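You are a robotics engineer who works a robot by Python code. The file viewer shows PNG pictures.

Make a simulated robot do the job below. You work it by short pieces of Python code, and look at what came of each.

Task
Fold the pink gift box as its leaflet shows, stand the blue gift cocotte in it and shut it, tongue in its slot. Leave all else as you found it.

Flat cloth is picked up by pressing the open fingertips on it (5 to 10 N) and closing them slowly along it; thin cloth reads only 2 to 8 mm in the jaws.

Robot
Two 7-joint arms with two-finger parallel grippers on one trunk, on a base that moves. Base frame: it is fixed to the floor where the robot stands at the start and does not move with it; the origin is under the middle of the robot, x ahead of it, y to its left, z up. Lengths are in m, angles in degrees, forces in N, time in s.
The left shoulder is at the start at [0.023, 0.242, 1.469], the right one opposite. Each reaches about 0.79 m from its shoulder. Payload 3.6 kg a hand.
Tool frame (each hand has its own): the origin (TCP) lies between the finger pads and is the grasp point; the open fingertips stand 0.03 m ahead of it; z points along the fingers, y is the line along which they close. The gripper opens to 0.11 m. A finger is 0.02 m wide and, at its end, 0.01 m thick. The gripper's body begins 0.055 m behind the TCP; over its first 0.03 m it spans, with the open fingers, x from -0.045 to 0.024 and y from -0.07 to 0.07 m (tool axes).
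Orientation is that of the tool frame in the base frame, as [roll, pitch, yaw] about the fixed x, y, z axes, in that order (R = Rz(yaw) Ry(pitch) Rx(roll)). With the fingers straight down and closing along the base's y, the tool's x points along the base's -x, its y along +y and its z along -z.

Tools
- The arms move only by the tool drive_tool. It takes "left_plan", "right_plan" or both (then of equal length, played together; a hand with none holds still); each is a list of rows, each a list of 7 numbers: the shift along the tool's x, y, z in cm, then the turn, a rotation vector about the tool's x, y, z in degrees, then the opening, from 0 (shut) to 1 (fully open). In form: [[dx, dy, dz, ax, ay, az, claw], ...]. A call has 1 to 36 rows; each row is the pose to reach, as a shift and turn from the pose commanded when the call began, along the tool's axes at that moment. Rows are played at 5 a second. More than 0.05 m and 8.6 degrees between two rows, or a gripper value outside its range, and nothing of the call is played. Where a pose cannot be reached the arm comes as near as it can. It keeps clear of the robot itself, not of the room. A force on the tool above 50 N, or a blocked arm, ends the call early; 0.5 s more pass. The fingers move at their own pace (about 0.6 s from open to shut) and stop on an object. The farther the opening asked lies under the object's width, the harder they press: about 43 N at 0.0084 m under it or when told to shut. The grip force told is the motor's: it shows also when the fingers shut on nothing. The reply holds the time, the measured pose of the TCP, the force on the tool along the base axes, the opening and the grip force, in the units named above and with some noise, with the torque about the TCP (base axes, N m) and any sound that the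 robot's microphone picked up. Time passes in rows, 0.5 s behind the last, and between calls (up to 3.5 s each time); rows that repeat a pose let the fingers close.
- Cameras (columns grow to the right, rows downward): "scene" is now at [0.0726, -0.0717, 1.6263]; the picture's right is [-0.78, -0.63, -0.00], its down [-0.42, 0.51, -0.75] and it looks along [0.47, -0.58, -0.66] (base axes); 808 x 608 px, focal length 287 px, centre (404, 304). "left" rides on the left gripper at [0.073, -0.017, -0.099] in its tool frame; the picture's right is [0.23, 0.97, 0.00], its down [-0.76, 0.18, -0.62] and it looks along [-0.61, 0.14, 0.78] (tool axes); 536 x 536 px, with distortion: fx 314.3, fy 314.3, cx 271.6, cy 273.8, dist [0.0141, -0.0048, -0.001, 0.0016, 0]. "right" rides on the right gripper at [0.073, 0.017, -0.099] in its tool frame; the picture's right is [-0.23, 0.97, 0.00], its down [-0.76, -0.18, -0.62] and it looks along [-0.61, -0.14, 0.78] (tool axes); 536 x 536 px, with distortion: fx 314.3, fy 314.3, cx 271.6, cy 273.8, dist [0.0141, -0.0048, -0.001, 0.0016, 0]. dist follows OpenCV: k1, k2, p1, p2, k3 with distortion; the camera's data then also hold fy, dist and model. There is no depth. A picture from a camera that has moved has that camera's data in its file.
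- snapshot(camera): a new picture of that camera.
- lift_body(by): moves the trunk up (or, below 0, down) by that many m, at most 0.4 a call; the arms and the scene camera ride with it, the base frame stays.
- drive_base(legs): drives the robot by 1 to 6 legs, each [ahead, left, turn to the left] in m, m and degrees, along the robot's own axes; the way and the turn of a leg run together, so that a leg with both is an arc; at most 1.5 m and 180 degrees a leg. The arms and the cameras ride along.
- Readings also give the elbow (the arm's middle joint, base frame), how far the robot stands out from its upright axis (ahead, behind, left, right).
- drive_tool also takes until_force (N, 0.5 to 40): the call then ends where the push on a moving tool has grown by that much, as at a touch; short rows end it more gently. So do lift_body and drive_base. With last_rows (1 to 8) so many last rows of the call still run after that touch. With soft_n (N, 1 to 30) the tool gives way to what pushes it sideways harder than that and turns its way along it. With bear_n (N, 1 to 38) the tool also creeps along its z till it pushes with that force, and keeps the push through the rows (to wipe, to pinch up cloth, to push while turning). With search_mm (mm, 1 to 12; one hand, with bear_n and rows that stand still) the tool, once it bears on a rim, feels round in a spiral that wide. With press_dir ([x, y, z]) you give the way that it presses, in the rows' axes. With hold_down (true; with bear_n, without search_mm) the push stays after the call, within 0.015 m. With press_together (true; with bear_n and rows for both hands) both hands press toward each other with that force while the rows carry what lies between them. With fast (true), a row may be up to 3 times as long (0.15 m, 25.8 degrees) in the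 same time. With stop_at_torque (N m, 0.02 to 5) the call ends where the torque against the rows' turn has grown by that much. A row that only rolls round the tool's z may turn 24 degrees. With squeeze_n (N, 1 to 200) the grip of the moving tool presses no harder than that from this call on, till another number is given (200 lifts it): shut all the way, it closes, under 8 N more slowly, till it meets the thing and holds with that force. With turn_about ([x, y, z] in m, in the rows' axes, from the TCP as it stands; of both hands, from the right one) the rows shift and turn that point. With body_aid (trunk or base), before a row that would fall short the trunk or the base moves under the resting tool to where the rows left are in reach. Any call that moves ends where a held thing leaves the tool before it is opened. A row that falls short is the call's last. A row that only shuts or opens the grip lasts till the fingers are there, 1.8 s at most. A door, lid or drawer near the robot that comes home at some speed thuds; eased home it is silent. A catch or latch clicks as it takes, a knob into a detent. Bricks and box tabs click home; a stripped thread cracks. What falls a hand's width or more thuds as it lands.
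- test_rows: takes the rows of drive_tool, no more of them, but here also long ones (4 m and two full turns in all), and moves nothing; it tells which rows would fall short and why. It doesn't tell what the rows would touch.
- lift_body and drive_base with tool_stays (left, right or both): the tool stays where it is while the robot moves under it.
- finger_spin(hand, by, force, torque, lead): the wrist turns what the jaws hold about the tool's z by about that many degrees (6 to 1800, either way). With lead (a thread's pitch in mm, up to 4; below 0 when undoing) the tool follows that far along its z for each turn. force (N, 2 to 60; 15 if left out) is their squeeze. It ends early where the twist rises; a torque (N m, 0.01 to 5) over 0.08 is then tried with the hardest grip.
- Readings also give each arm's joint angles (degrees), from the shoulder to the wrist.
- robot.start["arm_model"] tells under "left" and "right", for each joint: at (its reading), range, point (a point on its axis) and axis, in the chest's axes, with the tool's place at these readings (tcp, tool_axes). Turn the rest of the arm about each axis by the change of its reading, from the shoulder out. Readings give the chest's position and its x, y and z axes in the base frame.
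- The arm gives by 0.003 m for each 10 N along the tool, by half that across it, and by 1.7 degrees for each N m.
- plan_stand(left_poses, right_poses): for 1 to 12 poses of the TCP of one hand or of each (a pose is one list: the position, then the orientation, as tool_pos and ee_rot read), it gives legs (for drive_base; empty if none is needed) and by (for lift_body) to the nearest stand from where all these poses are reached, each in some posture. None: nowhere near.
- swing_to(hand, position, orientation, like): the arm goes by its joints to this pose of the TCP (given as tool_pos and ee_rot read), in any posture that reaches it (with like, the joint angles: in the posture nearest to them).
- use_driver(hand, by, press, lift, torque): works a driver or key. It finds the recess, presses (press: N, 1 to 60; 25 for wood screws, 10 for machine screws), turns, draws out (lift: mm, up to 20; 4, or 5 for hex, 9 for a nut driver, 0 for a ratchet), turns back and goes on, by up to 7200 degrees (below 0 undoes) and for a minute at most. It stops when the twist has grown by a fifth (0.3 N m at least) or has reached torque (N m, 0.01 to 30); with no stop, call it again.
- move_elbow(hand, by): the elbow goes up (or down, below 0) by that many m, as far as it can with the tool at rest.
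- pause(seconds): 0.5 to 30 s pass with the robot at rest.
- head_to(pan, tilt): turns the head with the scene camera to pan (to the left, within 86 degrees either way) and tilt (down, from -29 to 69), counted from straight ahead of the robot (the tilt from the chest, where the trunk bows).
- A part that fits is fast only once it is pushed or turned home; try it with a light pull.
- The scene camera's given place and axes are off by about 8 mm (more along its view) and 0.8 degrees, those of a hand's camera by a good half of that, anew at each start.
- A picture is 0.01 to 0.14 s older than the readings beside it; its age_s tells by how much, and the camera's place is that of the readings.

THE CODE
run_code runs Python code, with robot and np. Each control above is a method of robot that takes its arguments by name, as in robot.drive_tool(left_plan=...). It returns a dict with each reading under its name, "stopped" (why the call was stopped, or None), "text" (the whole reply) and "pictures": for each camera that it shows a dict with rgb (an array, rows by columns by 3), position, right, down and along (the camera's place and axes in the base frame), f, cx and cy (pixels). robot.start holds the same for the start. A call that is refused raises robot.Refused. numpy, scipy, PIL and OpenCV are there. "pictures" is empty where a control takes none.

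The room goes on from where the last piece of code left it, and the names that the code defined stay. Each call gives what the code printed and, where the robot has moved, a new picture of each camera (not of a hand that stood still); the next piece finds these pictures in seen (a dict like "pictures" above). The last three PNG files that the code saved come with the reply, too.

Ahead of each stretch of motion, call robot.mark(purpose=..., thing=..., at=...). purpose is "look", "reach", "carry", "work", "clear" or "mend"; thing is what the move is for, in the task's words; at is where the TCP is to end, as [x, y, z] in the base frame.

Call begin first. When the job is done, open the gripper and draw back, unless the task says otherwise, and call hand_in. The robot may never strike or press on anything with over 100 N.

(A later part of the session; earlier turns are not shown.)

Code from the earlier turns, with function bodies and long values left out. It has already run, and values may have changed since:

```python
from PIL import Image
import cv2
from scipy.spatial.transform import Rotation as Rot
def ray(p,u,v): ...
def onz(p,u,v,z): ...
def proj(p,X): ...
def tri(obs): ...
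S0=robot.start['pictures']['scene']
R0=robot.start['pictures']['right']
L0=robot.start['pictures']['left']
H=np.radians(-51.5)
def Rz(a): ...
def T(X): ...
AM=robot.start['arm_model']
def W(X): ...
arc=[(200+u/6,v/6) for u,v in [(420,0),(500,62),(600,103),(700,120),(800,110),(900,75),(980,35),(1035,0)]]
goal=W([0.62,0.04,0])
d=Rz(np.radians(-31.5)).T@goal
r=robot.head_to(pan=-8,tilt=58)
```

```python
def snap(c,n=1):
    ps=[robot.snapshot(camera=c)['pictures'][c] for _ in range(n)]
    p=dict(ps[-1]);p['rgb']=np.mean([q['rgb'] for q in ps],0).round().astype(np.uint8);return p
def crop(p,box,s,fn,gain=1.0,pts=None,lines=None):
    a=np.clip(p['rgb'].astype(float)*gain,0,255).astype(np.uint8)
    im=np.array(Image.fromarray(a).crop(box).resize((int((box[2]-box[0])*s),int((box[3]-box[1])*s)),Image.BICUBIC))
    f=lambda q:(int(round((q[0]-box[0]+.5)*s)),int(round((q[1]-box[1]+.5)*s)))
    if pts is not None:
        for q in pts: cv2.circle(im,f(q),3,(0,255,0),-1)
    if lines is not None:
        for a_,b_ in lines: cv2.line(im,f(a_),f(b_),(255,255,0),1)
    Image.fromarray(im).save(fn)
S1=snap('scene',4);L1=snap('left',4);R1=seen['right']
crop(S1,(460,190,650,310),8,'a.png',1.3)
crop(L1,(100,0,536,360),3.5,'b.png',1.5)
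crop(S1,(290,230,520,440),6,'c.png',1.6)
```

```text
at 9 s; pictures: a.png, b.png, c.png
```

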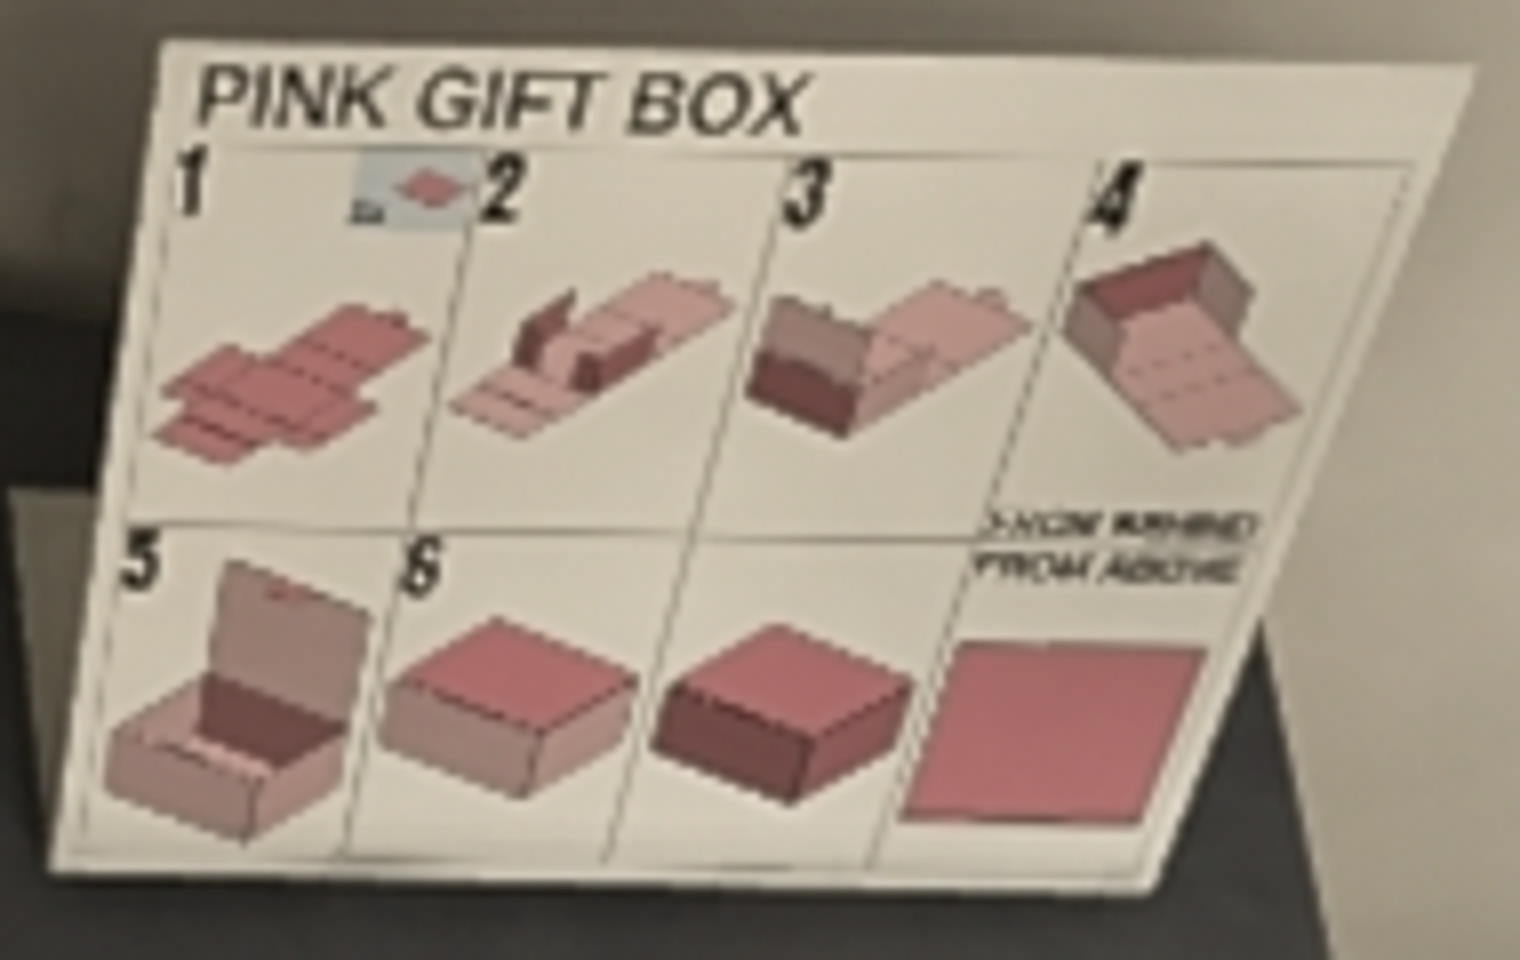

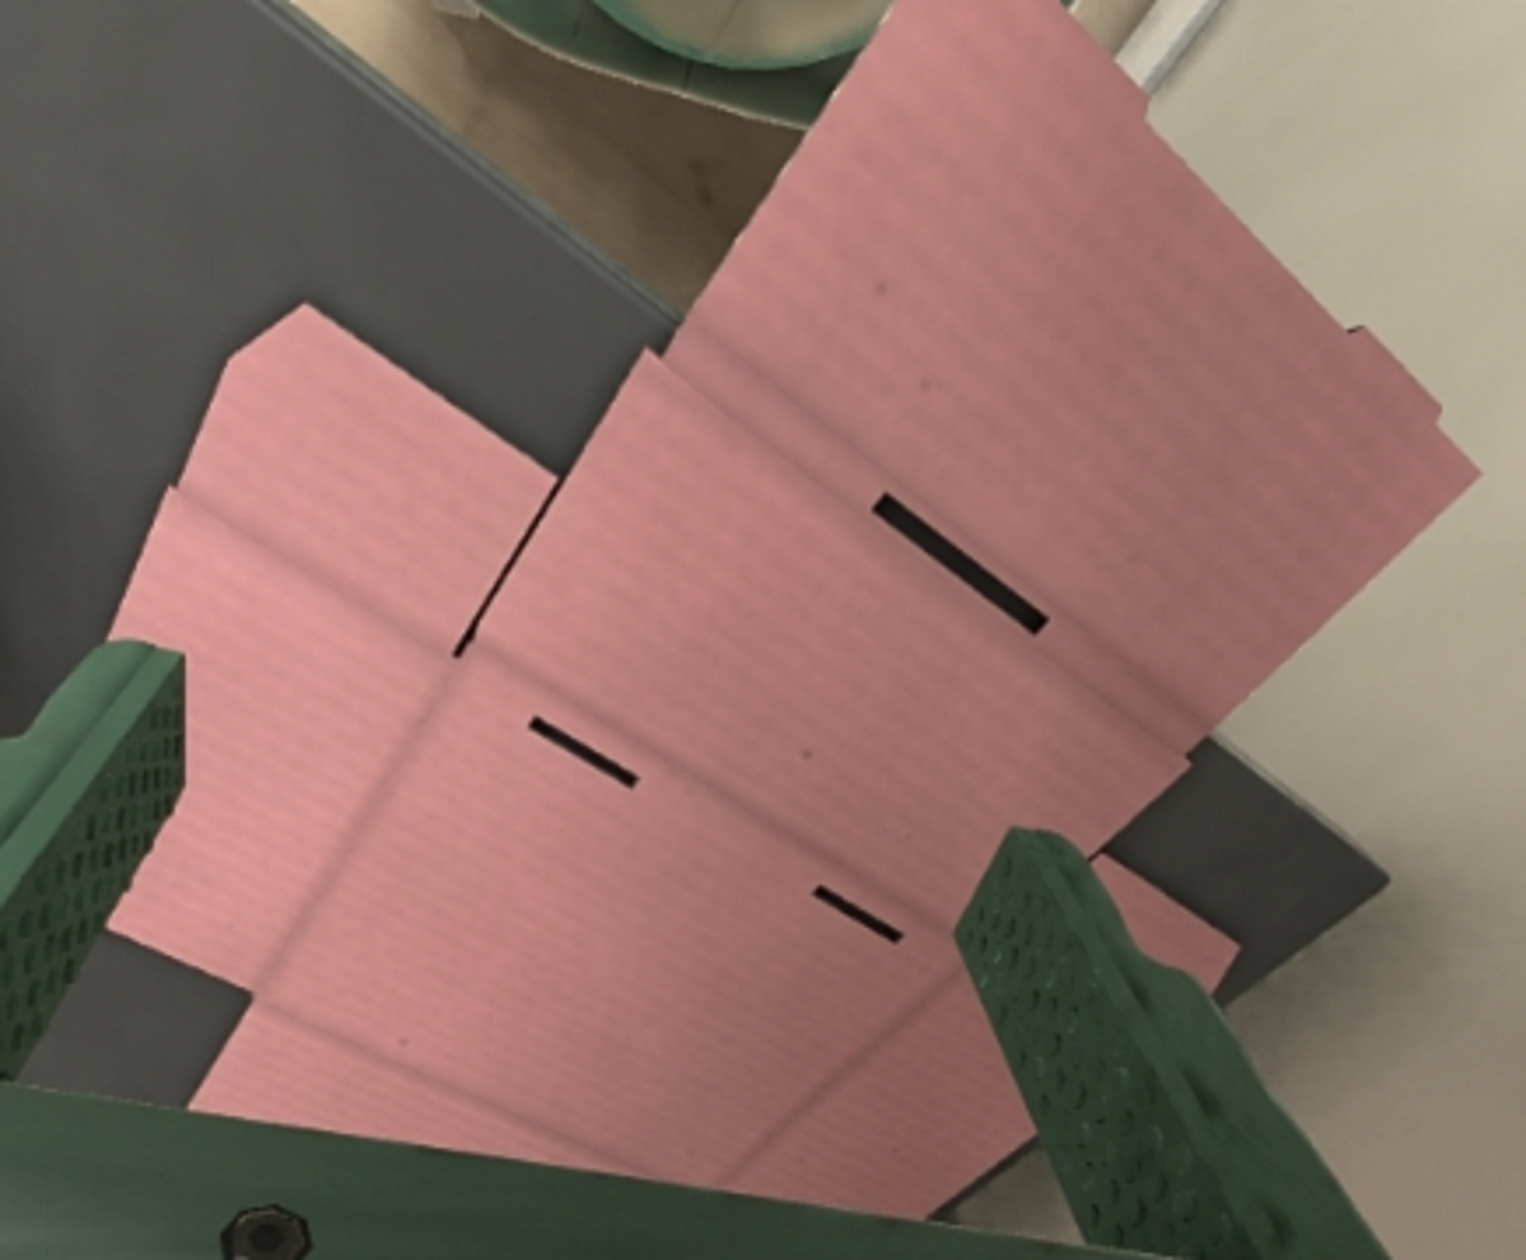

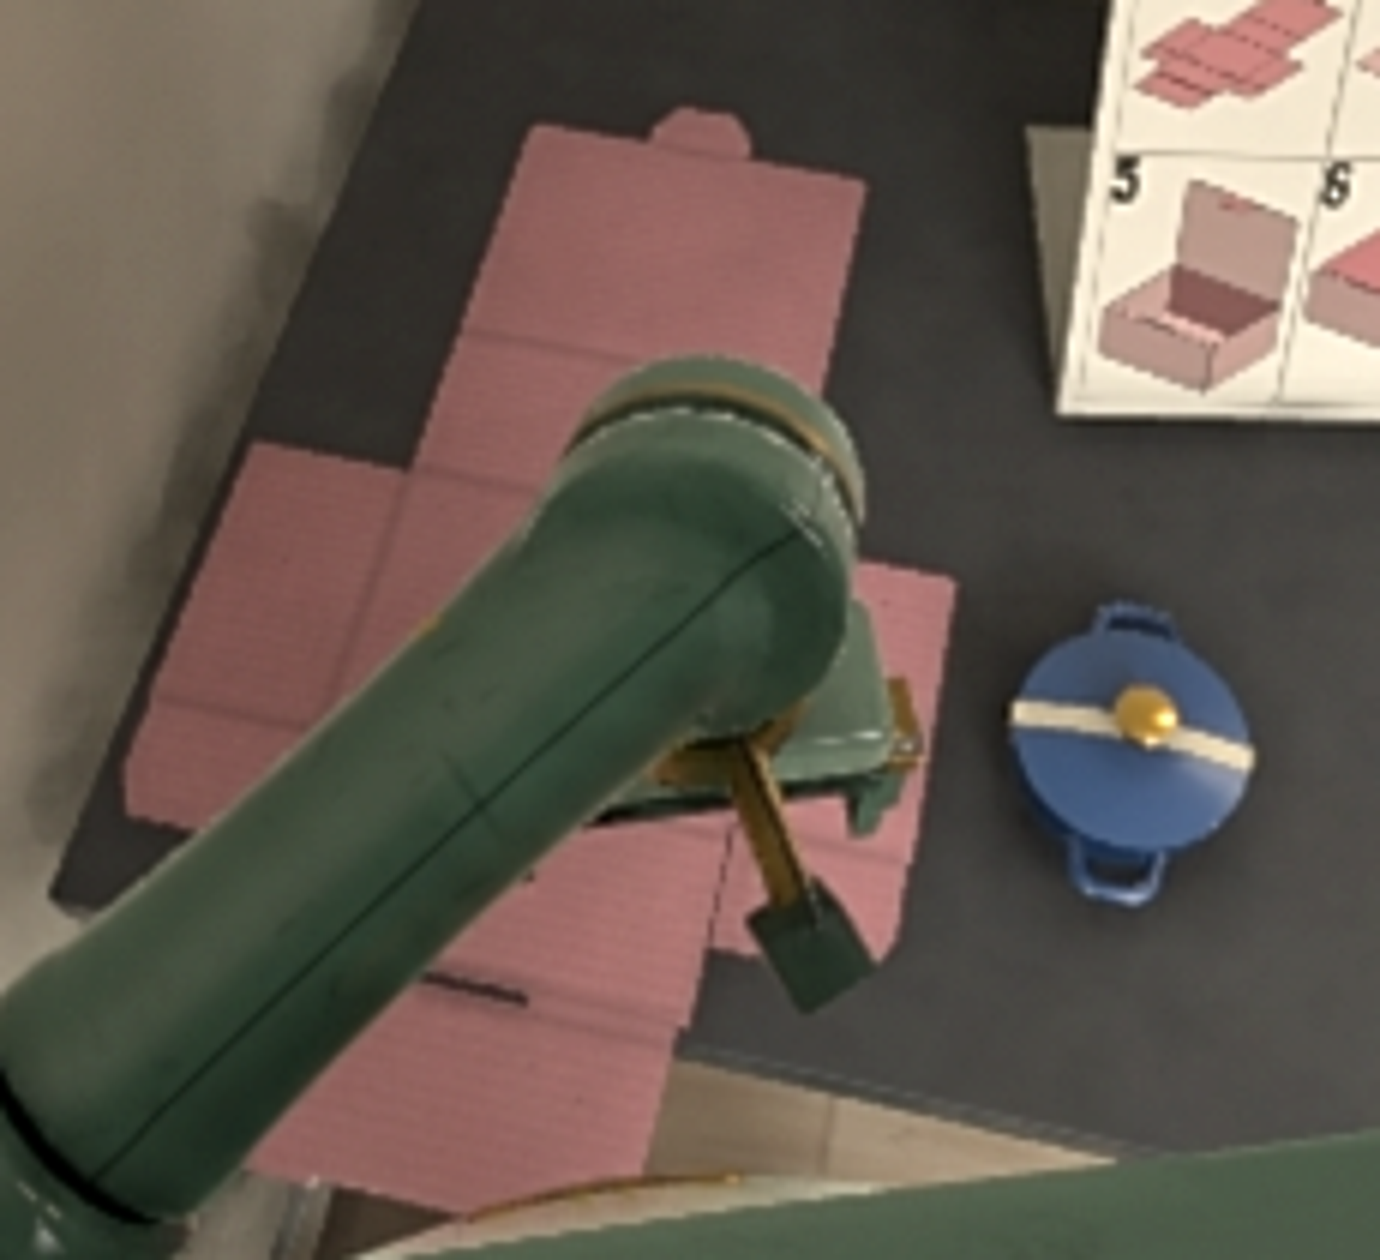

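```python
s0=lambda x,y:(S0,300+x/6,180+y/6)
s1=lambda x,y:(S1,290+x/6,230+y/6)
l1=lambda x,y:(L1,100+x/3.5-.5,y/3.5-.5)
obs=dict(lidL=[s0(303,428),s1(533,125)],lidR=[s0(537,432),s1(866,183)],
 sLb=[s0(140,602),s1(255,441)],bL=[s0(257,600),s1(411,471)],
 sRb=[s0(632,607),s1(957,579),l1(105,928)],
 tR=[s0(498,833),s1(688,1027),l1(647,346)],
 eRin=[s1(711,948),l1(560,480)],
 slotR=[s0(388,836),s1(527,998),l1(879,502)],
 tfl=[s0(48,838),s1(50,890),l1(1390,880)],
 iL=[s0(170,940),l1(1481,472)],
 sRf=[s1(912,860),l1(170,486)],
 eL=[s0(92,790),s1(128,814),l1(1241,945)],
 knob=[s0(756,607),s1(1146,714)],lf=[s0(688,522),s1(1058,416)],lfb=[s0(640,395),s1(1027,127)],
 lftop=[s0(652,112),(S1,460+163/8,190+40/8)],lftopR=[s0(1187,75),(S1,460+1478/8,190+65/8)])
for n,o in obs.items():
    X,e=tri(o);print(n,T(X),e)
lp=dict(sRb=(105,928),bR=(252,993),sRf=(170,486),eR0=(180,490),eR1=(229,358),eR2=(305,302),eRin=(557,479),cut=(457,657),fR=(474,638),tR=(647,346),tR2=(663,357),t2R=(686,320),tL=(1190,765),tL2=(1185,756),t2L=(1213,733),iL=(1481,472),tabL1=(1436,422),tabL2=(1441,407),tabL3=(1364,326),tabL4=(1348,333),tabR1=(1145,120),tabR2=(1148,97),sl1=(886,492),sl2=(872,511),sl3=(1049,620),sl4=(1036,635),a1=(535,715),a2=(528,727),a3=(639,778),a4=(632,789),b1=(820,885),b2=(813,894),b3=(903,935),b4=(896,944),eL=(1241,945),eLin=(1103,853))
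for z in (0.855,):
  for n,q in lp.items(): print(n,T(onz(*l1(*q),z)))
```

```text
lidL [1.3281 0.289  0.8832] [array([0.2, 0. ]), array([-0.2, -0.1])]
lidR [1.3278 0.0993 0.881 ] [array([-0.3,  0. ]), array([0.5, 0. ])]
sLb [1.1052 0.3752 0.8713] [array([0.3, 0.1]), array([-0.4, -0.1])]
bL [1.1016 0.2901 0.8771] [array([-0.1, -0. ]), array([0.1, 0. ])]
sRb [1.1031 0.029  0.8626] [array([-2.5,  1.7]), array([-3.4,  0.5]), array([-22.8,   0.6])]
tR [0.8666 0.0997 0.8744] [array([-0. , -0.2]), array([0.4, 2. ]), array([-1.2,  6.6])]
eRin [0.8942 0.0961 0.8968] [array([0.4, 2. ]), array([-0.9,  6.9])]
slotR [0.8646 0.1667 0.8712] [array([0.4, 0.2]), array([0.7, 2.1]), array([0.5, 8.7])]
tfl [0.8675 0.3829 0.8588] [array([0.3, 1.2]), array([0.9, 2.3]), array([-0.6, 10. ])]
iL [0.7803 0.2837 0.8636] [array([1.2, 0.9]), array([3.1, 5.5])]
sRf [0.9842 0.0136 0.7947] [array([0.9, 1.7]), array([1.4, 5.5])]
eL [0.9075 0.3631 0.8617] [array([0.6, 1.4]), array([0.5, 1.7]), array([-0. ,  9.2])]
knob [ 1.023  -0.0632  0.9323] [array([-0.5,  0.1]), array([0.8, 0. ])]
lf [ 1.2003 -0.0204  0.8793] [array([-0.8,  0.1]), array([1.3, 0. ])]
lfb [1.3875 0.0165 0.8809] [array([-0.6,  0.1]), array([ 0.9, -0. ])]
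lftop [1.3335 0.0083 1.1433] [array([-0.5,  0.1]), array([ 0.9, -0.1])]
lftopR [ 1.424  -0.3977  1.1351] [array([-0.8,  0.8]), array([ 2.2, -1.1])]
sRb [1.0957 0.0491 0.855 ]
bR [1.0956 0.0989 0.855 ]
sRf [0.9535 0.0203 0.855 ]
eR0 [0.9531 0.0227 0.855 ]
eR1 [0.9192 0.0221 0.855 ]
eR2 [0.8995 0.0321 0.855 ]
eRin [0.9002 0.0983 0.855 ]
cut [0.9534 0.0997 0.855 ]
fR [0.9463 0.101  0.855 ]
tR [0.8649 0.1004 0.855 ]
tR2 [0.8647 0.1047 0.855 ]
t2R [0.8559 0.1048 0.855 ]
tL [0.8671 0.2912 0.855 ]
tL2 [0.866  0.2876 0.855 ]
t2L [0.8571 0.2882 0.855 ]
iL [0.7777 0.284  0.855 ]
tabL1 [0.7772 0.2645 0.855 ]
tabL2 [0.7747 0.2624 0.855 ]
tabL3 [0.7745 0.2324 0.855 ]
tabL4 [0.7772 0.2307 0.855 ]
tabR1 [0.7767 0.162  0.855 ]
tabR2 [0.774  0.1595 0.855 ]
sl1 [0.8588 0.1673 0.855 ]
sl2 [0.864  0.1674 0.855 ]
sl3 [0.8594 0.225  0.855 ]
sl4 [0.8641 0.2252 0.855 ]
a1 [0.9564 0.126  0.855 ]
a2 [0.9606 0.1263 0.855 ]
a3 [0.9568 0.1615 0.855 ]
a4 [0.9609 0.1618 0.855 ]
b1 [0.9569 0.2299 0.855 ]
b2 [0.9608 0.2303 0.855 ]
b3 [0.9573 0.265  0.855 ]
b4 [0.9613 0.2656 0.855 ]
eL [0.9008 0.3588 0.855 ]
eLin [0.901 0.294 0.855]
at 9 s; pictures: none, as the robot has not moved
```

```python
st=r
def toolR(st,s): return Rot.from_euler('xyz',st[s+'_ee_rot'],degrees=True).as_matrix()
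def toolP(st,s): return np.array(st[s+'_tool_pos'])
R1=snap('right',4)
for s,p,fn in (('left',L1,'a.png'),('right',R1,'b.png')):
    Rm=toolR(st,s);P=toolP(st,s)
    c=np.array([[x,y,z] for x in(-.01,.01) for y in(-.065,-.055,.055,.065) for z in (0.03,0)])
    uv=proj(p,P+c@Rm.T)
    print(s,(np.array(p['position'])-P)@Rm);
    crop(p,(0,140,536,420),3,fn,1.8,pts=uv)
print(robot.snapshot(camera='left').keys())
```

```text
left [ 0.0748 -0.0152 -0.0979]
right [ 0.074   0.0172 -0.0996]
dict_keys(['stopped', 'text', 'taken', 'pictures'])
at 9 s; pictures: a.png, b.png
```

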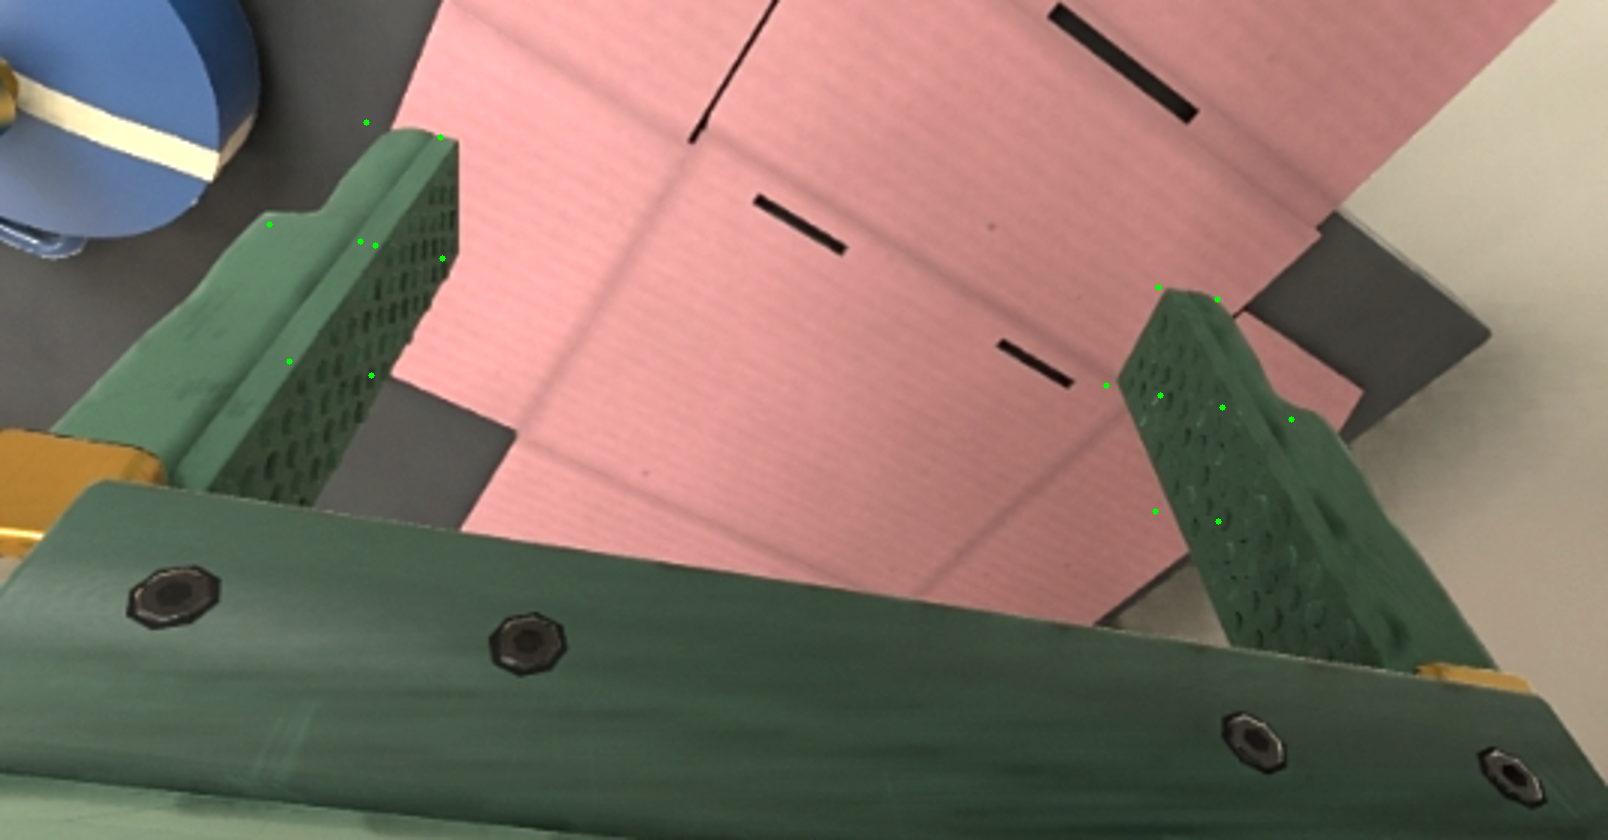

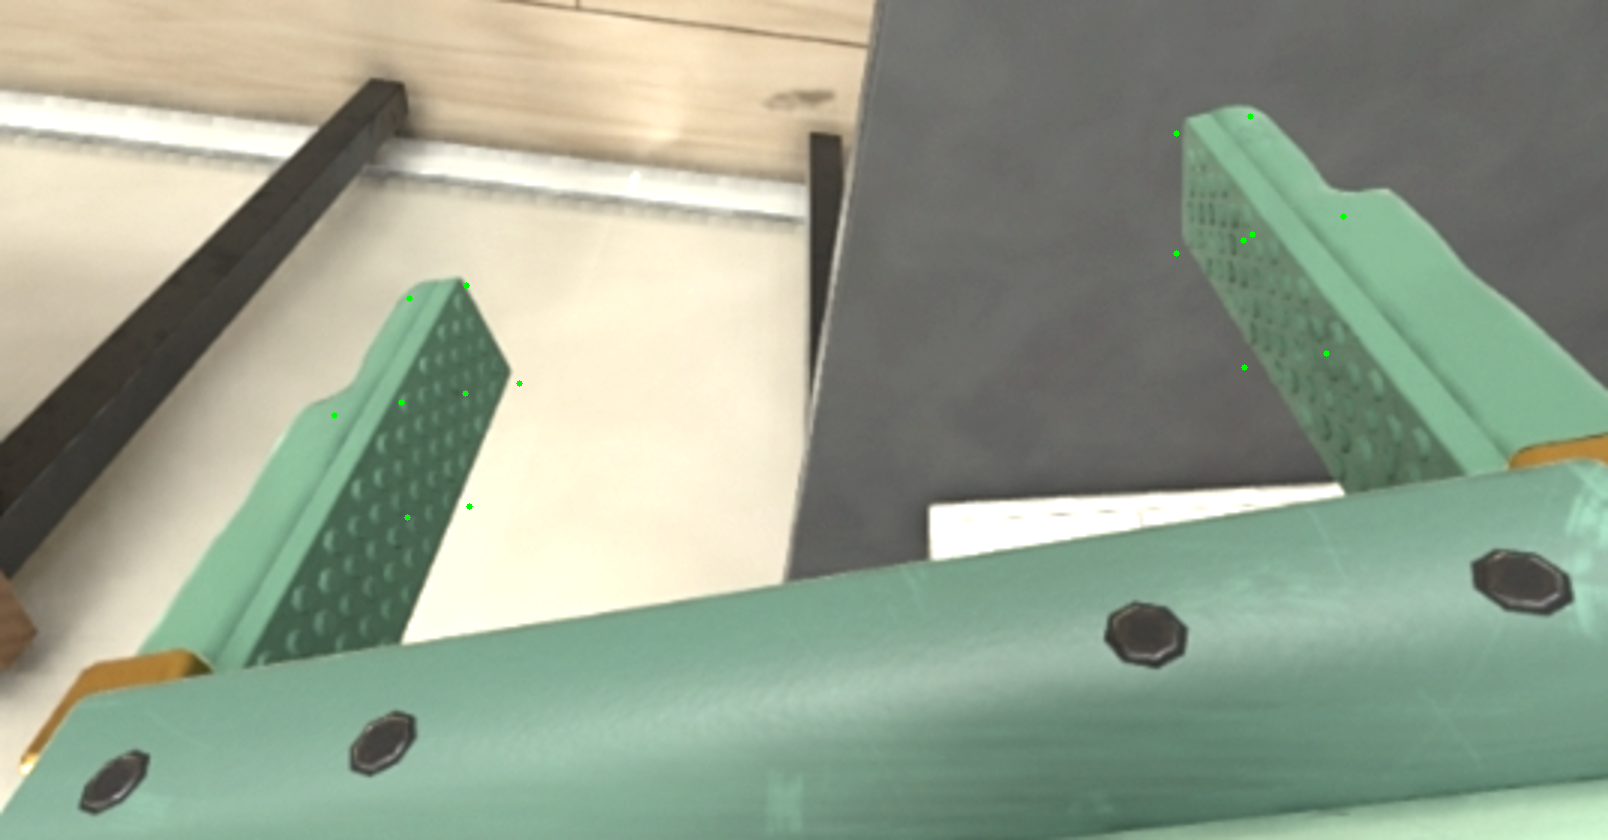

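```python
for c in ('left','right','scene'):
    for i in range(3):
        q=robot.snapshot(camera=c);p=q['pictures'][c];print(c,p['position'],p['along'],p['right'])
print(q['text'],q['taken'])
for s,p in (('left',L0),('right',R0)):
    Rm=toolR(robot.start,s);print((p['position']-toolP(robot.start,s))@Rm,p['along']@Rm,p['right']@Rm)
for s,p in (('left',L1),('right',R1),('left',seen.get('left',L1))):
    Rm=toolR(st,s);print((p['position']-toolP(st,s))@Rm,p['along']@Rm,p['right']@Rm)
q=robot.test_rows(left_plan=[[0,0,5,0,0,0,1]]);print(q)
```

```text
left [ 0.5688 -0.6092  1.1377] [ 0.5921 -0.1943 -0.7821] [0.3123 0.9499 0.0005]
left [ 0.5688 -0.6092  1.1377] [ 0.5921 -0.1943 -0.7821] [0.3123 0.9499 0.0005]
left [ 0.5688 -0.6092  1.1377] [ 0.5921 -0.1943 -0.7821] [0.3123 0.9499 0.0005]
right [ 0.1594 -1.0676  1.2131] [ 0.4456 -0.4343 -0.7828] [0.6997 0.7145 0.002 ]
right [ 0.1594 -1.0676  1.2131] [ 0.4456 -0.4343 -0.7828] [0.6997 0.7145 0.002 ]
right [ 0.1594 -1.0676  1.2131] [ 0.4456 -0.4343 -0.7828] [0.6997 0.7145 0.002 ]
scene [ 0.4902 -0.509   1.6022] [ 0.4097 -0.3347 -0.8486] [-0.633  -0.7741 -0.0003]
scene [ 0.4902 -0.509   1.6022] [ 0.4097 -0.3347 -0.8486] [-0.633  -0.7741 -0.0003]
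scene [ 0.4902 -0.509   1.6022] [ 0.4097 -0.3347 -0.8486] [-0.633  -0.7741 -0.0003]
taken 
[ 0.0732 -0.0163 -0.0979] [-0.6059  0.141   0.7829] [0.2273 0.9738 0.0005]
[ 0.0742  0.0174 -0.097 ] [-0.6053 -0.1435  0.783 ] [-0.2295  0.9733  0.0009]
[ 0.0748 -0.0152 -0.0979] [-0.6085  0.1405  0.781 ] [ 0.2249  0.9743 -0.0001]
[ 0.074   0.0172 -0.0996] [-0.6048 -0.1407  0.7839] [-0.2284  0.9736 -0.0016]
[ 0.0748 -0.0152 -0.0979] [-0.6085  0.1405  0.781 ] [ 0.2249  0.9743 -0.0001]
{'stopped': None, 'text': 'every row is in reach', 'every row is in reach': '', 'pictures': {}}
at 9 s; pictures: scene
```

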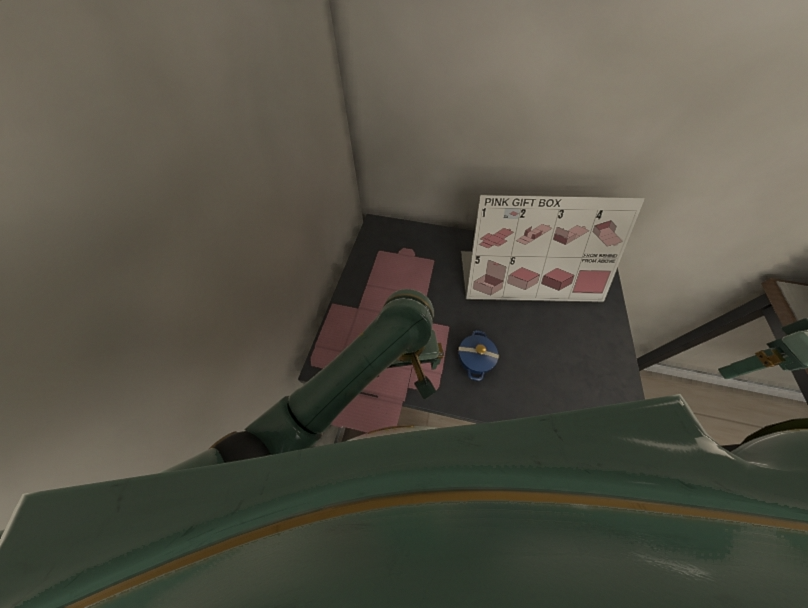

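```python
from scipy.optimize import least_squares
from scipy.spatial.transform import Slerp
RH=Rz(H)
def rv(v): return Rot.from_rotvec(np.radians(np.array(v,float))).as_matrix()
def ori(az,tx=0,ty=0):
    # fingers down, camera side toward azimuth az (table frame); then tilt about table X, then Y
    a=np.radians(az);x=np.array([np.cos(a),np.sin(a),0]);z=np.array([0,0,-1.]);R_=np.c_[x,np.cross(z,x),z]
    return rv([0,ty,0])@rv([tx,0,0])@R_
def pose(s,q=None):
    q=q or st
    return T(toolP(q,s)),RH.T@toolR(q,s)
def tcp(pt,R_,off=(0,0,0.03)): return np.array(pt,float)-R_@np.array(off,float)
def fk(s,q,dz=0,S=None):
    S=S or st;m=AM[s];Rr=np.eye(3);t=np.zeros(3);pts=[]
    for i in range(7):
        p=np.array(m['point'][i]);a=np.array(m['axis'][i]);a=a/np.linalg.norm(a)
        pts.append(Rr@p+t)
        Ri=cv2.Rodrigues(a*np.radians(q[i]-m['at'][i]))[0]
        t=Rr@(p-Ri@p)+t;Rr=Rr@Ri
    C=RH.T@np.array(S['chest axes']).T;c=T(S['chest position'])+[0,0,dz]
    return C@(Rr@np.array(m['tcp'])+t)+c,C@Rr@np.array(m['tool_axes']).T,np.array(pts)@C.T+c
def ik(s,P,R_,q0,dz=0,S=None):
    rg=np.array(AM[s]['range']);q0=np.clip(q0,rg[:,0]+1.01,rg[:,1]-1.01)
    def f(q):
        p,Rq,_=fk(s,q,dz,S)
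        return np.r_[(p-P)*1000,cv2.Rodrigues(Rq@R_.T)[0][:,0]*200,(q-q0)*0.01]
    o=least_squares(f,q0,bounds=(rg[:,0]+1,rg[:,1]-1),max_nfev=60)
    return o.x,np.linalg.norm(o.fun[:6])
def interp(P0,R0_,g0,P1,R1_,g1,n=None,v=0.035,w=7.5):
    ang=np.degrees(Rot.from_matrix(R0_.T@R1_).magnitude())
    n=n or max(1,int(np.ceil(max(np.linalg.norm(P1-P0)/v,ang/w))))
    sl=Slerp([0,1],Rot.from_matrix([R0_,R1_]))
    return [(P0+(P1-P0)*k/n,sl(k/n).as_matrix(),g0+(g1-g0)*k/n) for k in range(1,n+1)]
cmd={s:(*pose(s),1.0) for s in('left','right')}
def rows(s,path):
    P0,R0_,_=cmd[s]
    return [[*map(float,(P-P0)@R0_*100),*map(float,np.degrees(Rot.from_matrix(R0_.T@R_).as_rotvec())),float(np.clip(g,0,1))] for P,R_,g in path]
def way(s,wps,start=None,**k):
    out=[];c=start or cmd[s]
    for w_ in wps:
        out+=interp(*c,np.array(w_[0],float),w_[1],w_[2],n=w_[3] if len(w_)>3 else None,**k);c=out[-1]
    return out
def sim(s,path,dz=0,every=3,q=None,S=None):
    q=np.array(st[s+'_joint angles']) if q is None else q
    for i,(P,R_,g) in enumerate(path):
        q,e=ik(s,P,R_,q,dz,S)
        if i%every==0 or i==len(path)-1 or e>2:
            pt=fk(s,q,dz,S)[2];print(i,q.round(0),'err %.1f'%e,'elb',pt[3].round(3),'wr',pt[5].round(3))
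    return q
for s in('left','right'):
    p,Rq,pt=fk(s,st[s+'_joint angles']);print(s,p,pose(s)[0],np.abs(Rq-pose(s)[1]).max(),pt[1],pt[3],T(st[s+'_elbow']))
z0=0.855
RL=ori(180,-3);RR=ori(270,35)
print(RL,RR)
for dz in (-0.1,-0.15):
    sim('left',way('left',[(tcp([0.99,0.38,z0+.05],RL,(0,.055,.03)),RL,1),(tcp([0.99,0.38,z0],RL,(0,.055,.03)),RL,1)]),dz)
    sim('right',way('right',[(tcp([1.03,0.15,z0+.1],RR),RR,.7),(tcp([1.03,0.15,z0],RR),RR,.7)]),dz,5)
```

```text
left [0.8953 0.1075 1.041 ] [0.8955 0.1061 1.0397] 0.0020995551424042814 [0.5548 0.2818 1.4699] [0.6649 0.2746 1.1766] [0.6663 0.275  1.1758]
right [ 1.0097 -0.5294  1.1146] [ 1.0102 -0.5303  1.1136] 0.0013327240132708093 [ 0.7227 -0.1716  1.4698] [ 0.7317 -0.4547  1.336 ] [ 0.7317 -0.4582  1.336 ]
[[-1.      0.      0.    ]
 [ 0.      0.9986 -0.0523]
 [-0.     -0.0523 -0.9986]] [[-0.     -1.      0.    ]
 [-0.8192  0.      0.5736]
 [-0.5736  0.     -0.8192]]
0 [  37.    5.  -65.  105.   99. -147.  134.] err 0.0 elb [0.739 0.353 1.127] wr [0.907 0.135 1.217]
3 [  28.    8.  -48.   98.   83. -141.   98.] err 0.0 elb [0.7   0.36  1.103] wr [0.942 0.221 1.179]
6 [  26.    6.  -32.   85.   68. -129.   61.] err 0.0 elb [0.695 0.355 1.1  ] wr [0.978 0.308 1.14 ]
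9 [  27.    6.  -30.   69.   56. -110.   41.] err 0.0 elb [0.702 0.354 1.103] wr [0.99  0.337 1.078]
0 [ -43.   55.   60.   97.  113. -127.   18.] err 0.0 elb [ 0.726 -0.459  1.246] wr [ 1.008 -0.502  1.297]
5 [ -39.   53.   42.  119.  108. -112.   19.] err 0.0 elb [ 0.726 -0.448  1.222] wr [ 1.001 -0.365  1.26 ]
10 [ -16.   51.    8.  126.   94. -102.   19.] err 0.0 elb [ 0.781 -0.409  1.174] wr [ 1.003 -0.228  1.218]
15 [  8.  36. -24. 118.  80. -96.  10.] err 0.0 elb [ 0.841 -0.315  1.118] wr [ 1.014 -0.09   1.173]
20 [ 25.  25. -48.  94.  71. -72.  -9.] err 0.0 elb [ 0.891 -0.23   1.112] wr [1.03  0.024 1.102]
22 [ 23.  21. -49.  81.  68. -61. -22.] err 0.0 elb [ 0.878 -0.214  1.101] wr [1.03  0.024 1.035]
0 [  53.    8.  -73.  109.  111. -141.  142.] err 0.0 elb [0.786 0.384 1.135] wr [0.907 0.135 1.217]
3 [  43.   15.  -60.  104.  100. -138.  111.] err 0.0 elb [0.739 0.413 1.103] wr [0.942 0.221 1.179]
6 [  36.   16.  -44.   92.   87. -133.   77.] err 0.0 elb [0.713 0.41  1.082] wr [0.978 0.308 1.14 ]
9 [  31.   12.  -37.   79.   70. -120.   54.] err 0.0 elb [0.705 0.386 1.066] wr [0.99  0.337 1.078]
0 [ -53.   60.   70.   98.  123. -130.   23.] err 0.0 elb [ 0.727 -0.472  1.232] wr [ 1.008 -0.502  1.297]
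5 [ -48.   60.   53.  122.  117. -112.   23.] err 0.0 elb [ 0.733 -0.467  1.216] wr [ 1.001 -0.365  1.26 ]
10 [-20.  70.   9. 131. 100. -88.  23.] err 0.0 elb [ 0.818 -0.451  1.214] wr [ 1.003 -0.228  1.218]
15 [ 22.  50. -37. 123.  86. -88.  20.] err 0.0 elb [ 0.895 -0.35   1.129] wr [ 1.014 -0.09   1.173]
20 [ 45.  36. -71. 102.  76. -62.   5.] err 0.0 elb [ 0.96  -0.255  1.133] wr [1.03  0.024 1.102]
22 [ 39.  32. -71.  91.  73. -54.  -5.] err 0.0 elb [ 0.941 -0.242  1.107] wr [1.03  0.024 1.035]
at 9 s; pictures: none, as the robot has not moved
```

```python
MOUNT={}
for s,sg in (('left',1),('right',-1)):
    al=np.array([-0.606,0.1415*sg,0.783]);al/=np.linalg.norm(al);ri=np.array([0.2275*sg,0.9738,0]);ri-=al*(ri@al);ri/=np.linalg.norm(ri)
    MOUNT[s]=(np.array([0.073,-0.017*sg,-0.099]),np.c_[ri,np.cross(al,ri),al])
OFF={c:np.zeros(6) for c in('scene','left','right')}
def view(c,p,q=None):
    v=dict(p);v['cam']=c
    if c=='scene': v['P0']=T(p['position']);v['R0']=RH.T@np.c_[p['right'],p['down'],p['along']]
    else:
        P,R_=pose(c,q) if not isinstance(q,tuple) else q
        v['P0']=P+R_@MOUNT[c][0];v['R0']=R_@MOUNT[c][1];v['tool']=(P,R_)
    return cal(v)
def cal(v,off=None):
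    o=(off or OFF)[v['cam']];R_=v['R0']@cv2.Rodrigues(np.radians(o[3:]))[0]
    v['position']=v['P0']+v['R0']@o[:3]/1000;v['right'],v['down'],v['along']=R_.T
    return v
V={'S0':view('scene',S0),'S1':view('scene',S1),'L0':view('left',L0,robot.start),'R0':view('right',R0,robot.start),'L1':view('left',L1),'R1':view('right',R1),
   'LT':view('left',L1,(np.zeros(3),np.eye(3))),'RT':view('right',R1,(np.zeros(3),np.eye(3)))}
def cp(name,box,s):
    h=0 if name[0]=='S' else .5
    return lambda x,y:(name,box[0]+x/s-h,box[1]+y/s-h)
s0=cp('S0',(300,180),6);s1=cp('S1',(290,230),6);l1=cp('L1',(100,0),3.5);lt=cp('LT',(0,140),3);rt=cp('RT',(0,140),3);s0b=cp('S0',(290,290),6);r1b=cp('R1',(0,140),3)
FIX=[((.01,-.055,.03),lt(458,142)),((-.01,-.055,.03),lt(459,256)),((.01,.055,.03),lt(1167,290)),((-.01,.055,.03),lt(1119,380)),
     ((.01,-.055,.03),rt(460,278)),((-.01,-.055,.03),rt(511,372)),((.01,.055,.03),rt(1184,119)),((-.01,.055,.03),rt(1183,237))]
OB=dict(lidL=[s0(303,428),s1(533,125)],lidR=[s0(537,432),s1(866,183)],sLb=[s0(140,602),s1(255,441)],bL=[s0(257,600),s1(411,471)],
 sRb=[s0(632,607),s1(957,579)],bR=[s0(521,604),l1(252,993)],tR=[s0(498,833),s1(688,1027),l1(647,346)],eRin=[s1(711,948),l1(560,480)],
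 slotR=[s0(388,836),s1(527,998),l1(879,502)],slotL=[s0(297,835),l1(1043,627)],iL=[s0(170,940),l1(1481,472)],sRf=[s1(912,860),l1(170,486)],eL=[s0(92,790),s1(128,814),l1(1241,945)],eR=[s1(882,963),l1(305,302)],
 aR=[s0(467,730),l1(531,721)],aL=[s0(415,729),l1(636,783)],bR_=[s0(310,728),l1(816,889)],bL_=[s0(258,728),l1(900,940)])
def BA(zfix=None,show=True):
    names=list(OB);cams=['scene','left','right'];vs=sorted({o[0] for n in names for o in OB[n]})
    X0=np.array([onz(V[OB[n][-1][0]],*OB[n][-1][1:],0.857) for n in names])
    def f(x):
        off={c:x[6*i:6*i+6] for i,c in enumerate(cams)};zz=x[18];pv=x[19:19+6*len(vs)].reshape(-1,6);X=x[19+6*len(vs):].reshape(-1,3)
        res=[off['scene']/[5,5,8,.5,.5,.5],off['left']/[3,3,4,.3,.3,.3],off['right']/[3,3,4,.3,.3,.3]]
        vv={k:cal(dict(V[k]),off) for k in('LT','RT')}
        for k,d in zip(vs,pv):
            vv[k]=cal(dict(V[k]),{V[k]['cam']:off[V[k]['cam']]+d});res.append(d/([3,3,3,.2,.2,.2] if k=='S0' else [1,1,1,.1,.1,.1] if k[0]=='S' else [.4,.4,.4,.08,.08,.08]))
        for P,(k,u,v) in FIX: res.append((proj(vv[k],np.array(P))[0]-[u,v])/1.5)
        for n,P in zip(names,X):
            for k,u,v in OB[n]: res.append((proj(vv[k],P)[0]-[u,v])/(0.4 if k[0]=='S' else .6))
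        res.append((X[:,2]-zz)/0.002)
        if zfix: res.append([(zz-zfix)/0.0005])
        return np.concatenate(res)
    o=least_squares(f,np.r_[np.concatenate([OFF[c] for c in cams]),.857,np.zeros(6*len(vs)),X0.ravel()],x_scale='jac',loss='soft_l1',max_nfev=25)
    for i,c in enumerate(cams): OFF[c]=o.x[6*i:6*i+6];print(c,OFF[c])
    for v in V.values(): cal(v)
    print('z',o.x[18],'cost',o.cost,len(o.fun))
    X=dict(zip(names,o.x[19+6*len(vs):].reshape(-1,3)))
    if show:
        for n in names: print(n,X[n],[(k,np.round(proj(V[k],X[n])[0]-[u,v],1).tolist()) for k,u,v in OB[n]])
    return X
PX=BA()
print('skirting',onz(V['L1'],100+1114/3.5,58/3.5,0),onz(V['L1'],100+1160/3.5,0,0),onz(V['L0'],160,195,0),onz(V['L0'],530,6,0))
print('table',onz(V['L1'],*l1(1390,880)[1:],.855))
```

```text
scene [-0.0399  3.1778  2.2673 -0.7302  0.055  -0.0392]
left [-0.2728 -1.0803 -1.2411  0.0157  0.0103  0.085 ]
right [ 0.0999  0.671   1.6462 -0.0318  0.0031  0.0617]
z 0.8476911836030633 cost 18.70983533160895 148
lidL [1.3376 0.2926 0.8479] [('S0', [0.2, 0.6]), ('S1', [-0.1, -0.1])]
lidR [1.3358 0.0984 0.8476] [('S0', [-0.1, 0.5]), ('S1', [0.1, 0.0])]
sLb [1.102  0.377  0.8472] [('S0', [0.3, 0.4]), ('S1', [-0.2, 0.0])]
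bL [1.1019 0.2929 0.8482] [('S0', [-0.2, 0.7]), ('S1', [0.2, -0.1])]
sRb [1.0999 0.0163 0.8475] [('S0', [0.1, 0.4]), ('S1', [-0.1, 0.0])]
bR [1.1032 0.0979 0.8475] [('S0', [0.1, 0.3]), ('L1', [0.1, -0.0])]
tR [0.8659 0.0992 0.8475] [('S0', [0.1, 0.6]), ('S1', [0.2, -0.2]), ('L1', [0.2, -0.0])]
eRin [0.9019 0.0976 0.8478] [('S1', [-0.2, -0.8]), ('L1', [0.0, -0.3])]
slotR [0.8624 0.1685 0.8473] [('S0', [0.1, 0.6]), ('S1', [0.2, 0.1]), ('L1', [0.2, 0.2])]
slotL [0.8623 0.2271 0.8481] [('S0', [-0.3, 0.5]), ('L1', [-0.1, -0.1])]
iL [0.7757 0.2888 0.8469] [('S0', [-0.0, 0.4]), ('L1', [0.0, -0.0])]
sRf [0.9572 0.0168 0.8479] [('S1', [0.2, -0.1]), ('L1', [0.2, -0.0])]
eL [0.9027 0.3657 0.8472] [('S0', [-0.0, 0.4]), ('S1', [0.1, 0.1]), ('L1', [0.0, 0.1])]
eR [0.9021 0.0285 0.8476] [('S1', [-2.4, 2.3]), ('L1', [-0.4, 0.2])]
aR [0.9623 0.1257 0.8478] [('S0', [0.3, 0.6]), ('L1', [0.1, 0.1])]
aL [0.9622 0.1621 0.8482] [('S0', [-0.1, 0.7]), ('L1', [-0.1, 0.0])]
bR_ [0.9623 0.2323 0.848 ] [('S0', [0.1, 0.7]), ('L1', [0.0, 0.1])]
bL_ [0.9626 0.2685 0.8483] [('S0', [-0.2, 0.5]), ('L1', [-0.1, -0.1])]
skirting [0.5971 0.3992 0.    ] [0.5543 0.4014 0.    ] [0.7863 0.4109 0.    ] [-0.4757  0.404   0.    ]
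table [0.8595 0.3741 0.855 ]
at 9 s; pictures: none, as the robot has not moved
```

```python
z0=0.8477
def rep(q,sides=('left','right')):
    global st
    st=q
    print('t',q['time'],'stopped:',q['stopped'])
    for s in sides:
        P,R_=pose(s);print(s,'tip',P+R_[:,2]*.03,'dcmd',((P-cmd[s][0])*1000).round(1),'F',T(q[s+'_ft_force']).round(1),'M',T(q[s+'_moment']).round(2),'open',q[s+'_opening'],q[s+'_finger_force'],'elb',T(q[s+'_elbow']).round(3),'q',q[s+'_joint angles'])
    known=('time','left_tool_pos','left_ee','left_ft','left_mom','left_open','left_fin','left_joint','left_elbow','right_tool_pos','right_ee','right_ft','right_mom','right_open','right_fin','right_joint','right_elbow','trunk','robot x','stands','chest','head')
    for l in q['text'].split('\n'):
        if not l.startswith(known): print('  >',l)
def sync(*ss):
    for s in ss or ('left','right'): cmd[s]=(*pose(s),cmd[s][2])
def pad(a,b):
    n=max(len(a),len(b));return a+[a[-1]]*(n-len(a)),b+[b[-1]]*(n-len(b))
def plans(left,right):
    if left and right: left,right=pad(left,right)
    return {s+'_plan':rows(s,p) for s,p in(('left',left),('right',right)) if p}
def test(left=None,right=None):
    t=robot.test_rows(**plans(left,right))['text'];print('test:',t);return t.startswith('every row')
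def go(left=None,right=None,**k):
    q=robot.drive_tool(**plans(left,right),**k)
    for s,p in(('left',left),('right',right)):
        if p: cmd[s]=p[-1]
    rep(q)
    if q['stopped'] or 'bear_n' in k or 'soft_n' in k: sync(*[s for s,p in(('left',left),('right',right)) if p])
    return q
def mark(pur,thing,P): robot.mark(purpose=pur,thing=thing,at=[float(a) for a in W(P)])
x,y,h=st['robot x, y, heading'];turn=28-51.5-h
d=Rz(np.radians(h+turn/2)).T@(W([0.64,-0.03,0])-[x,y,0])
mark('reach','pink gift box',[0.91,0.07,1.04])
rep(robot.drive_base(legs=[[float(d[0]),float(d[1]),float(turn)]]));sync()
print(T([*st['robot x, y, heading'][:2],0]),st['robot x, y, heading'][2]+51.5)
pl=way('left',[(tcp([0.98,0.35,z0+.20],RL,(0,.055,.03)),RL,1,18)])
pr=way('right',[(tcp([1.03,0.10,z0+.23],RR),RR,.7,18)])
sim('left',pl,every=6);sim('right',pr,every=6)
if test(pl,pr):
    mark('reach','pink gift box',pr[-1][0]);go(pl,pr)
```

```text
t 10.1 stopped: None
left tip [0.9087 0.0683 1.0108] dcmd [ 13.1 -37.8   1.1] F [-0.2  0.8  1. ] M [ 0.01 -0.01  0.01] open 0.1099 0.0 elb [0.661 0.205 1.178] q [16.4, -3.9, -54.8, 94.4, 61.8, -135.3, 108.0]
right tip [ 1.1064 -0.5476  1.084 ] dcmd [ 96.1 -17.3   0.4] F [-0.3 -0.3  0. ] M [ 0.02 -0.    0.02] open 0.1098 0.1 elb [ 0.823 -0.511  1.333] q [-40.6, 55.4, 45.7, 83.2, 97.7, -104.2, 2.6]
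[ 0.6388 -0.0282  0.    ] 27.8
0 [  17.   -3.  -54.   95.   63. -136.  106.] err 0.0 elb [0.66  0.211 1.176] wr [0.912 0.081 1.233]
6 [  21.    2.  -45.   95.   69. -137.   89.] err 0.0 elb [0.667 0.248 1.183] wr [0.936 0.161 1.246]
12 [  26.    5.  -36.   91.   73. -137.   70.] err 0.0 elb [0.68  0.279 1.196] wr [0.96  0.24  1.259]
17 [  31.    6.  -28.   83.   74. -136.   53.] err 0.0 elb [0.696 0.299 1.212] wr [0.98  0.307 1.27 ]
0 [ -41.   53.   45.   90.   98. -105.    5.] err 0.0 elb [ 0.811 -0.508  1.328] wr [ 1.099 -0.518  1.303]
6 [ -33.   48.   27.  119.   93. -100.   13.] err 0.0 elb [ 0.807 -0.485  1.29 ] wr [ 1.061 -0.346  1.294]
12 [ -5.  40. -10. 124.  79. -97.  15.] err 0.0 elb [ 0.868 -0.403  1.225] wr [ 1.038 -0.174  1.277]
17 [ 20.  29. -40. 111.  69. -84.   8.] err 0.0 elb [ 0.936 -0.296  1.209] wr [ 1.03  -0.026  1.258]
test: every row is in reach
t 14.4 stopped: None
left tip [0.9818 0.2934 1.0499] dcmd [ 2.  -1.7 -0.6] F [ 0.3 -1.1  0.1] M [-0.03 -0.02 -0.01] open 0.1099 0.2 elb [0.698 0.335 1.229] q [35.0, 12.7, -38.2, 82.8, 80.2, -129.5, 55.4]
right tip [1.0318 0.0986 1.0792] dcmd [ 1.9 -1.4  1.5] F [-0.  -0.4 -0.7] M [0.03 0.   0.01] open 0.0759 0.1 elb [ 0.891 -0.266  1.18 ] q [12.2, 18.5, -28.0, 110.9, 68.1, -95.8, 3.0]
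  > left joints allow a turn about the tool's z of: [230.0, -130.0]
  > right joints allow a turn about the tool's z of: [120.0, -190.0]
at 14 s; pictures: scene, right, left
```

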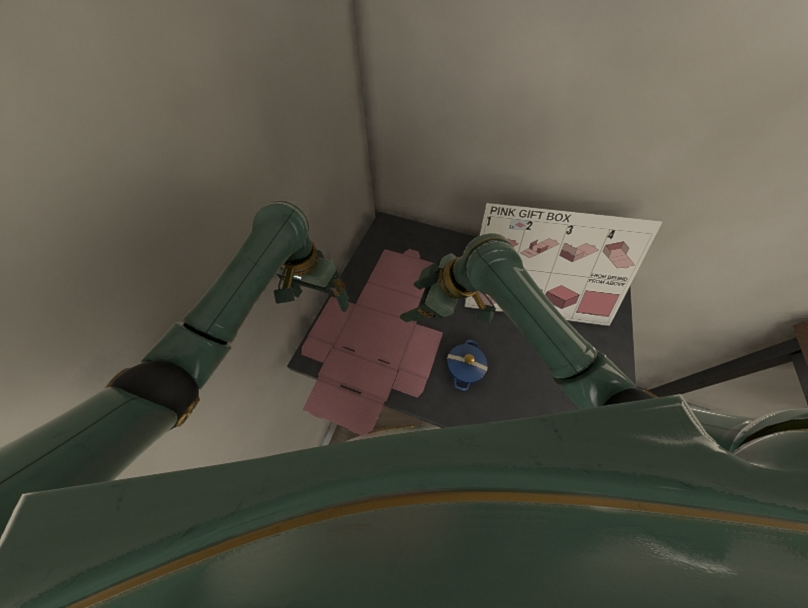

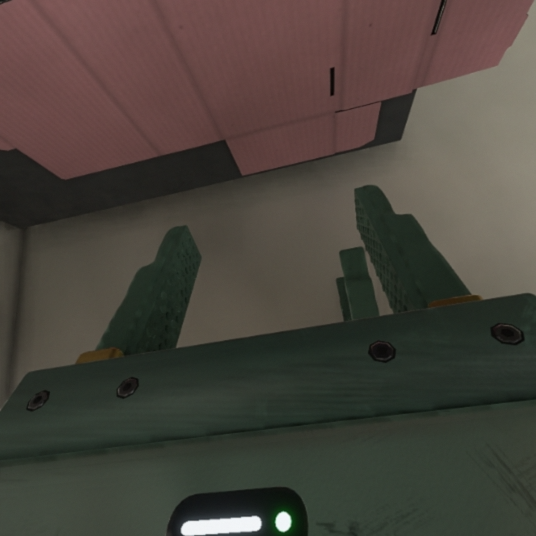

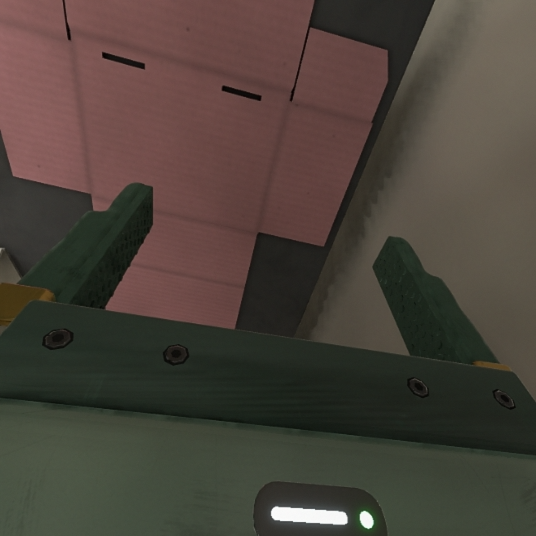

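```python
def grab(i,n=3):
    for c,k in(('scene','S'),('left','L'),('right','R')): V[k+str(i)]=view(c,snap(c,n))
grab(2)
mark('reach','pink gift box',cmd['right'][0]-[0,0,.13])
q=robot.lift_body(by=-0.13)
for s in cmd: cmd[s]=(cmd[s][0]-[0,0,.13],*cmd[s][1:])
rep(q);print(T(q['chest position']),q['chest axes'],q['stands out'])
grab(3)
crop(V['L2'],(0,0,450,340),3.5,'a.png',1.6)
crop(V['R2'],(0,0,536,240),3,'b.png',1.6)
crop(V['S2'],(280,230,520,440),6,'c.png',1.6)
```

```text
t 15.9 stopped: the arm was blocked (no touch is felt); the commanded pose is now the measured one
left tip [0.9822 0.2939 0.9836] dcmd [ 2.3 -1.2 63.1] F [0.4 0.2 0.7] M [0.   0.02 0.01] open 0.1099 0.0 elb [0.699 0.357 1.183] q [39.0, 17.3, -46.9, 82.7, 82.8, -121.5, 55.7]
right tip [1.0311 0.0974 1.0124] dcmd [ 1.1 -2.5 64.7] F [-0.4  0.2  0.9] M [0.   0.   0.02] open 0.0759 0.0 elb [ 0.937 -0.3    1.148] q [18.7, 28.6, -40.1, 110.6, 67.8, -83.0, 7.2]
  > the left forearm leant on something, up to 17 N
  > stops so far: 1
  > stopped: the arm was blocked (no touch is felt); the commanded pose is now the measured one
[ 0.6502 -0.0259  1.4117] [[0.9155, -0.4018, -0.0207], [0.4019, 0.9157, 0.0003], [0.0189, -0.0086, 0.9998]] [0.509, 0.312, 0.391, 0.449]
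at 16 s; pictures: scene, right, left, a.png, b.png, c.png
```

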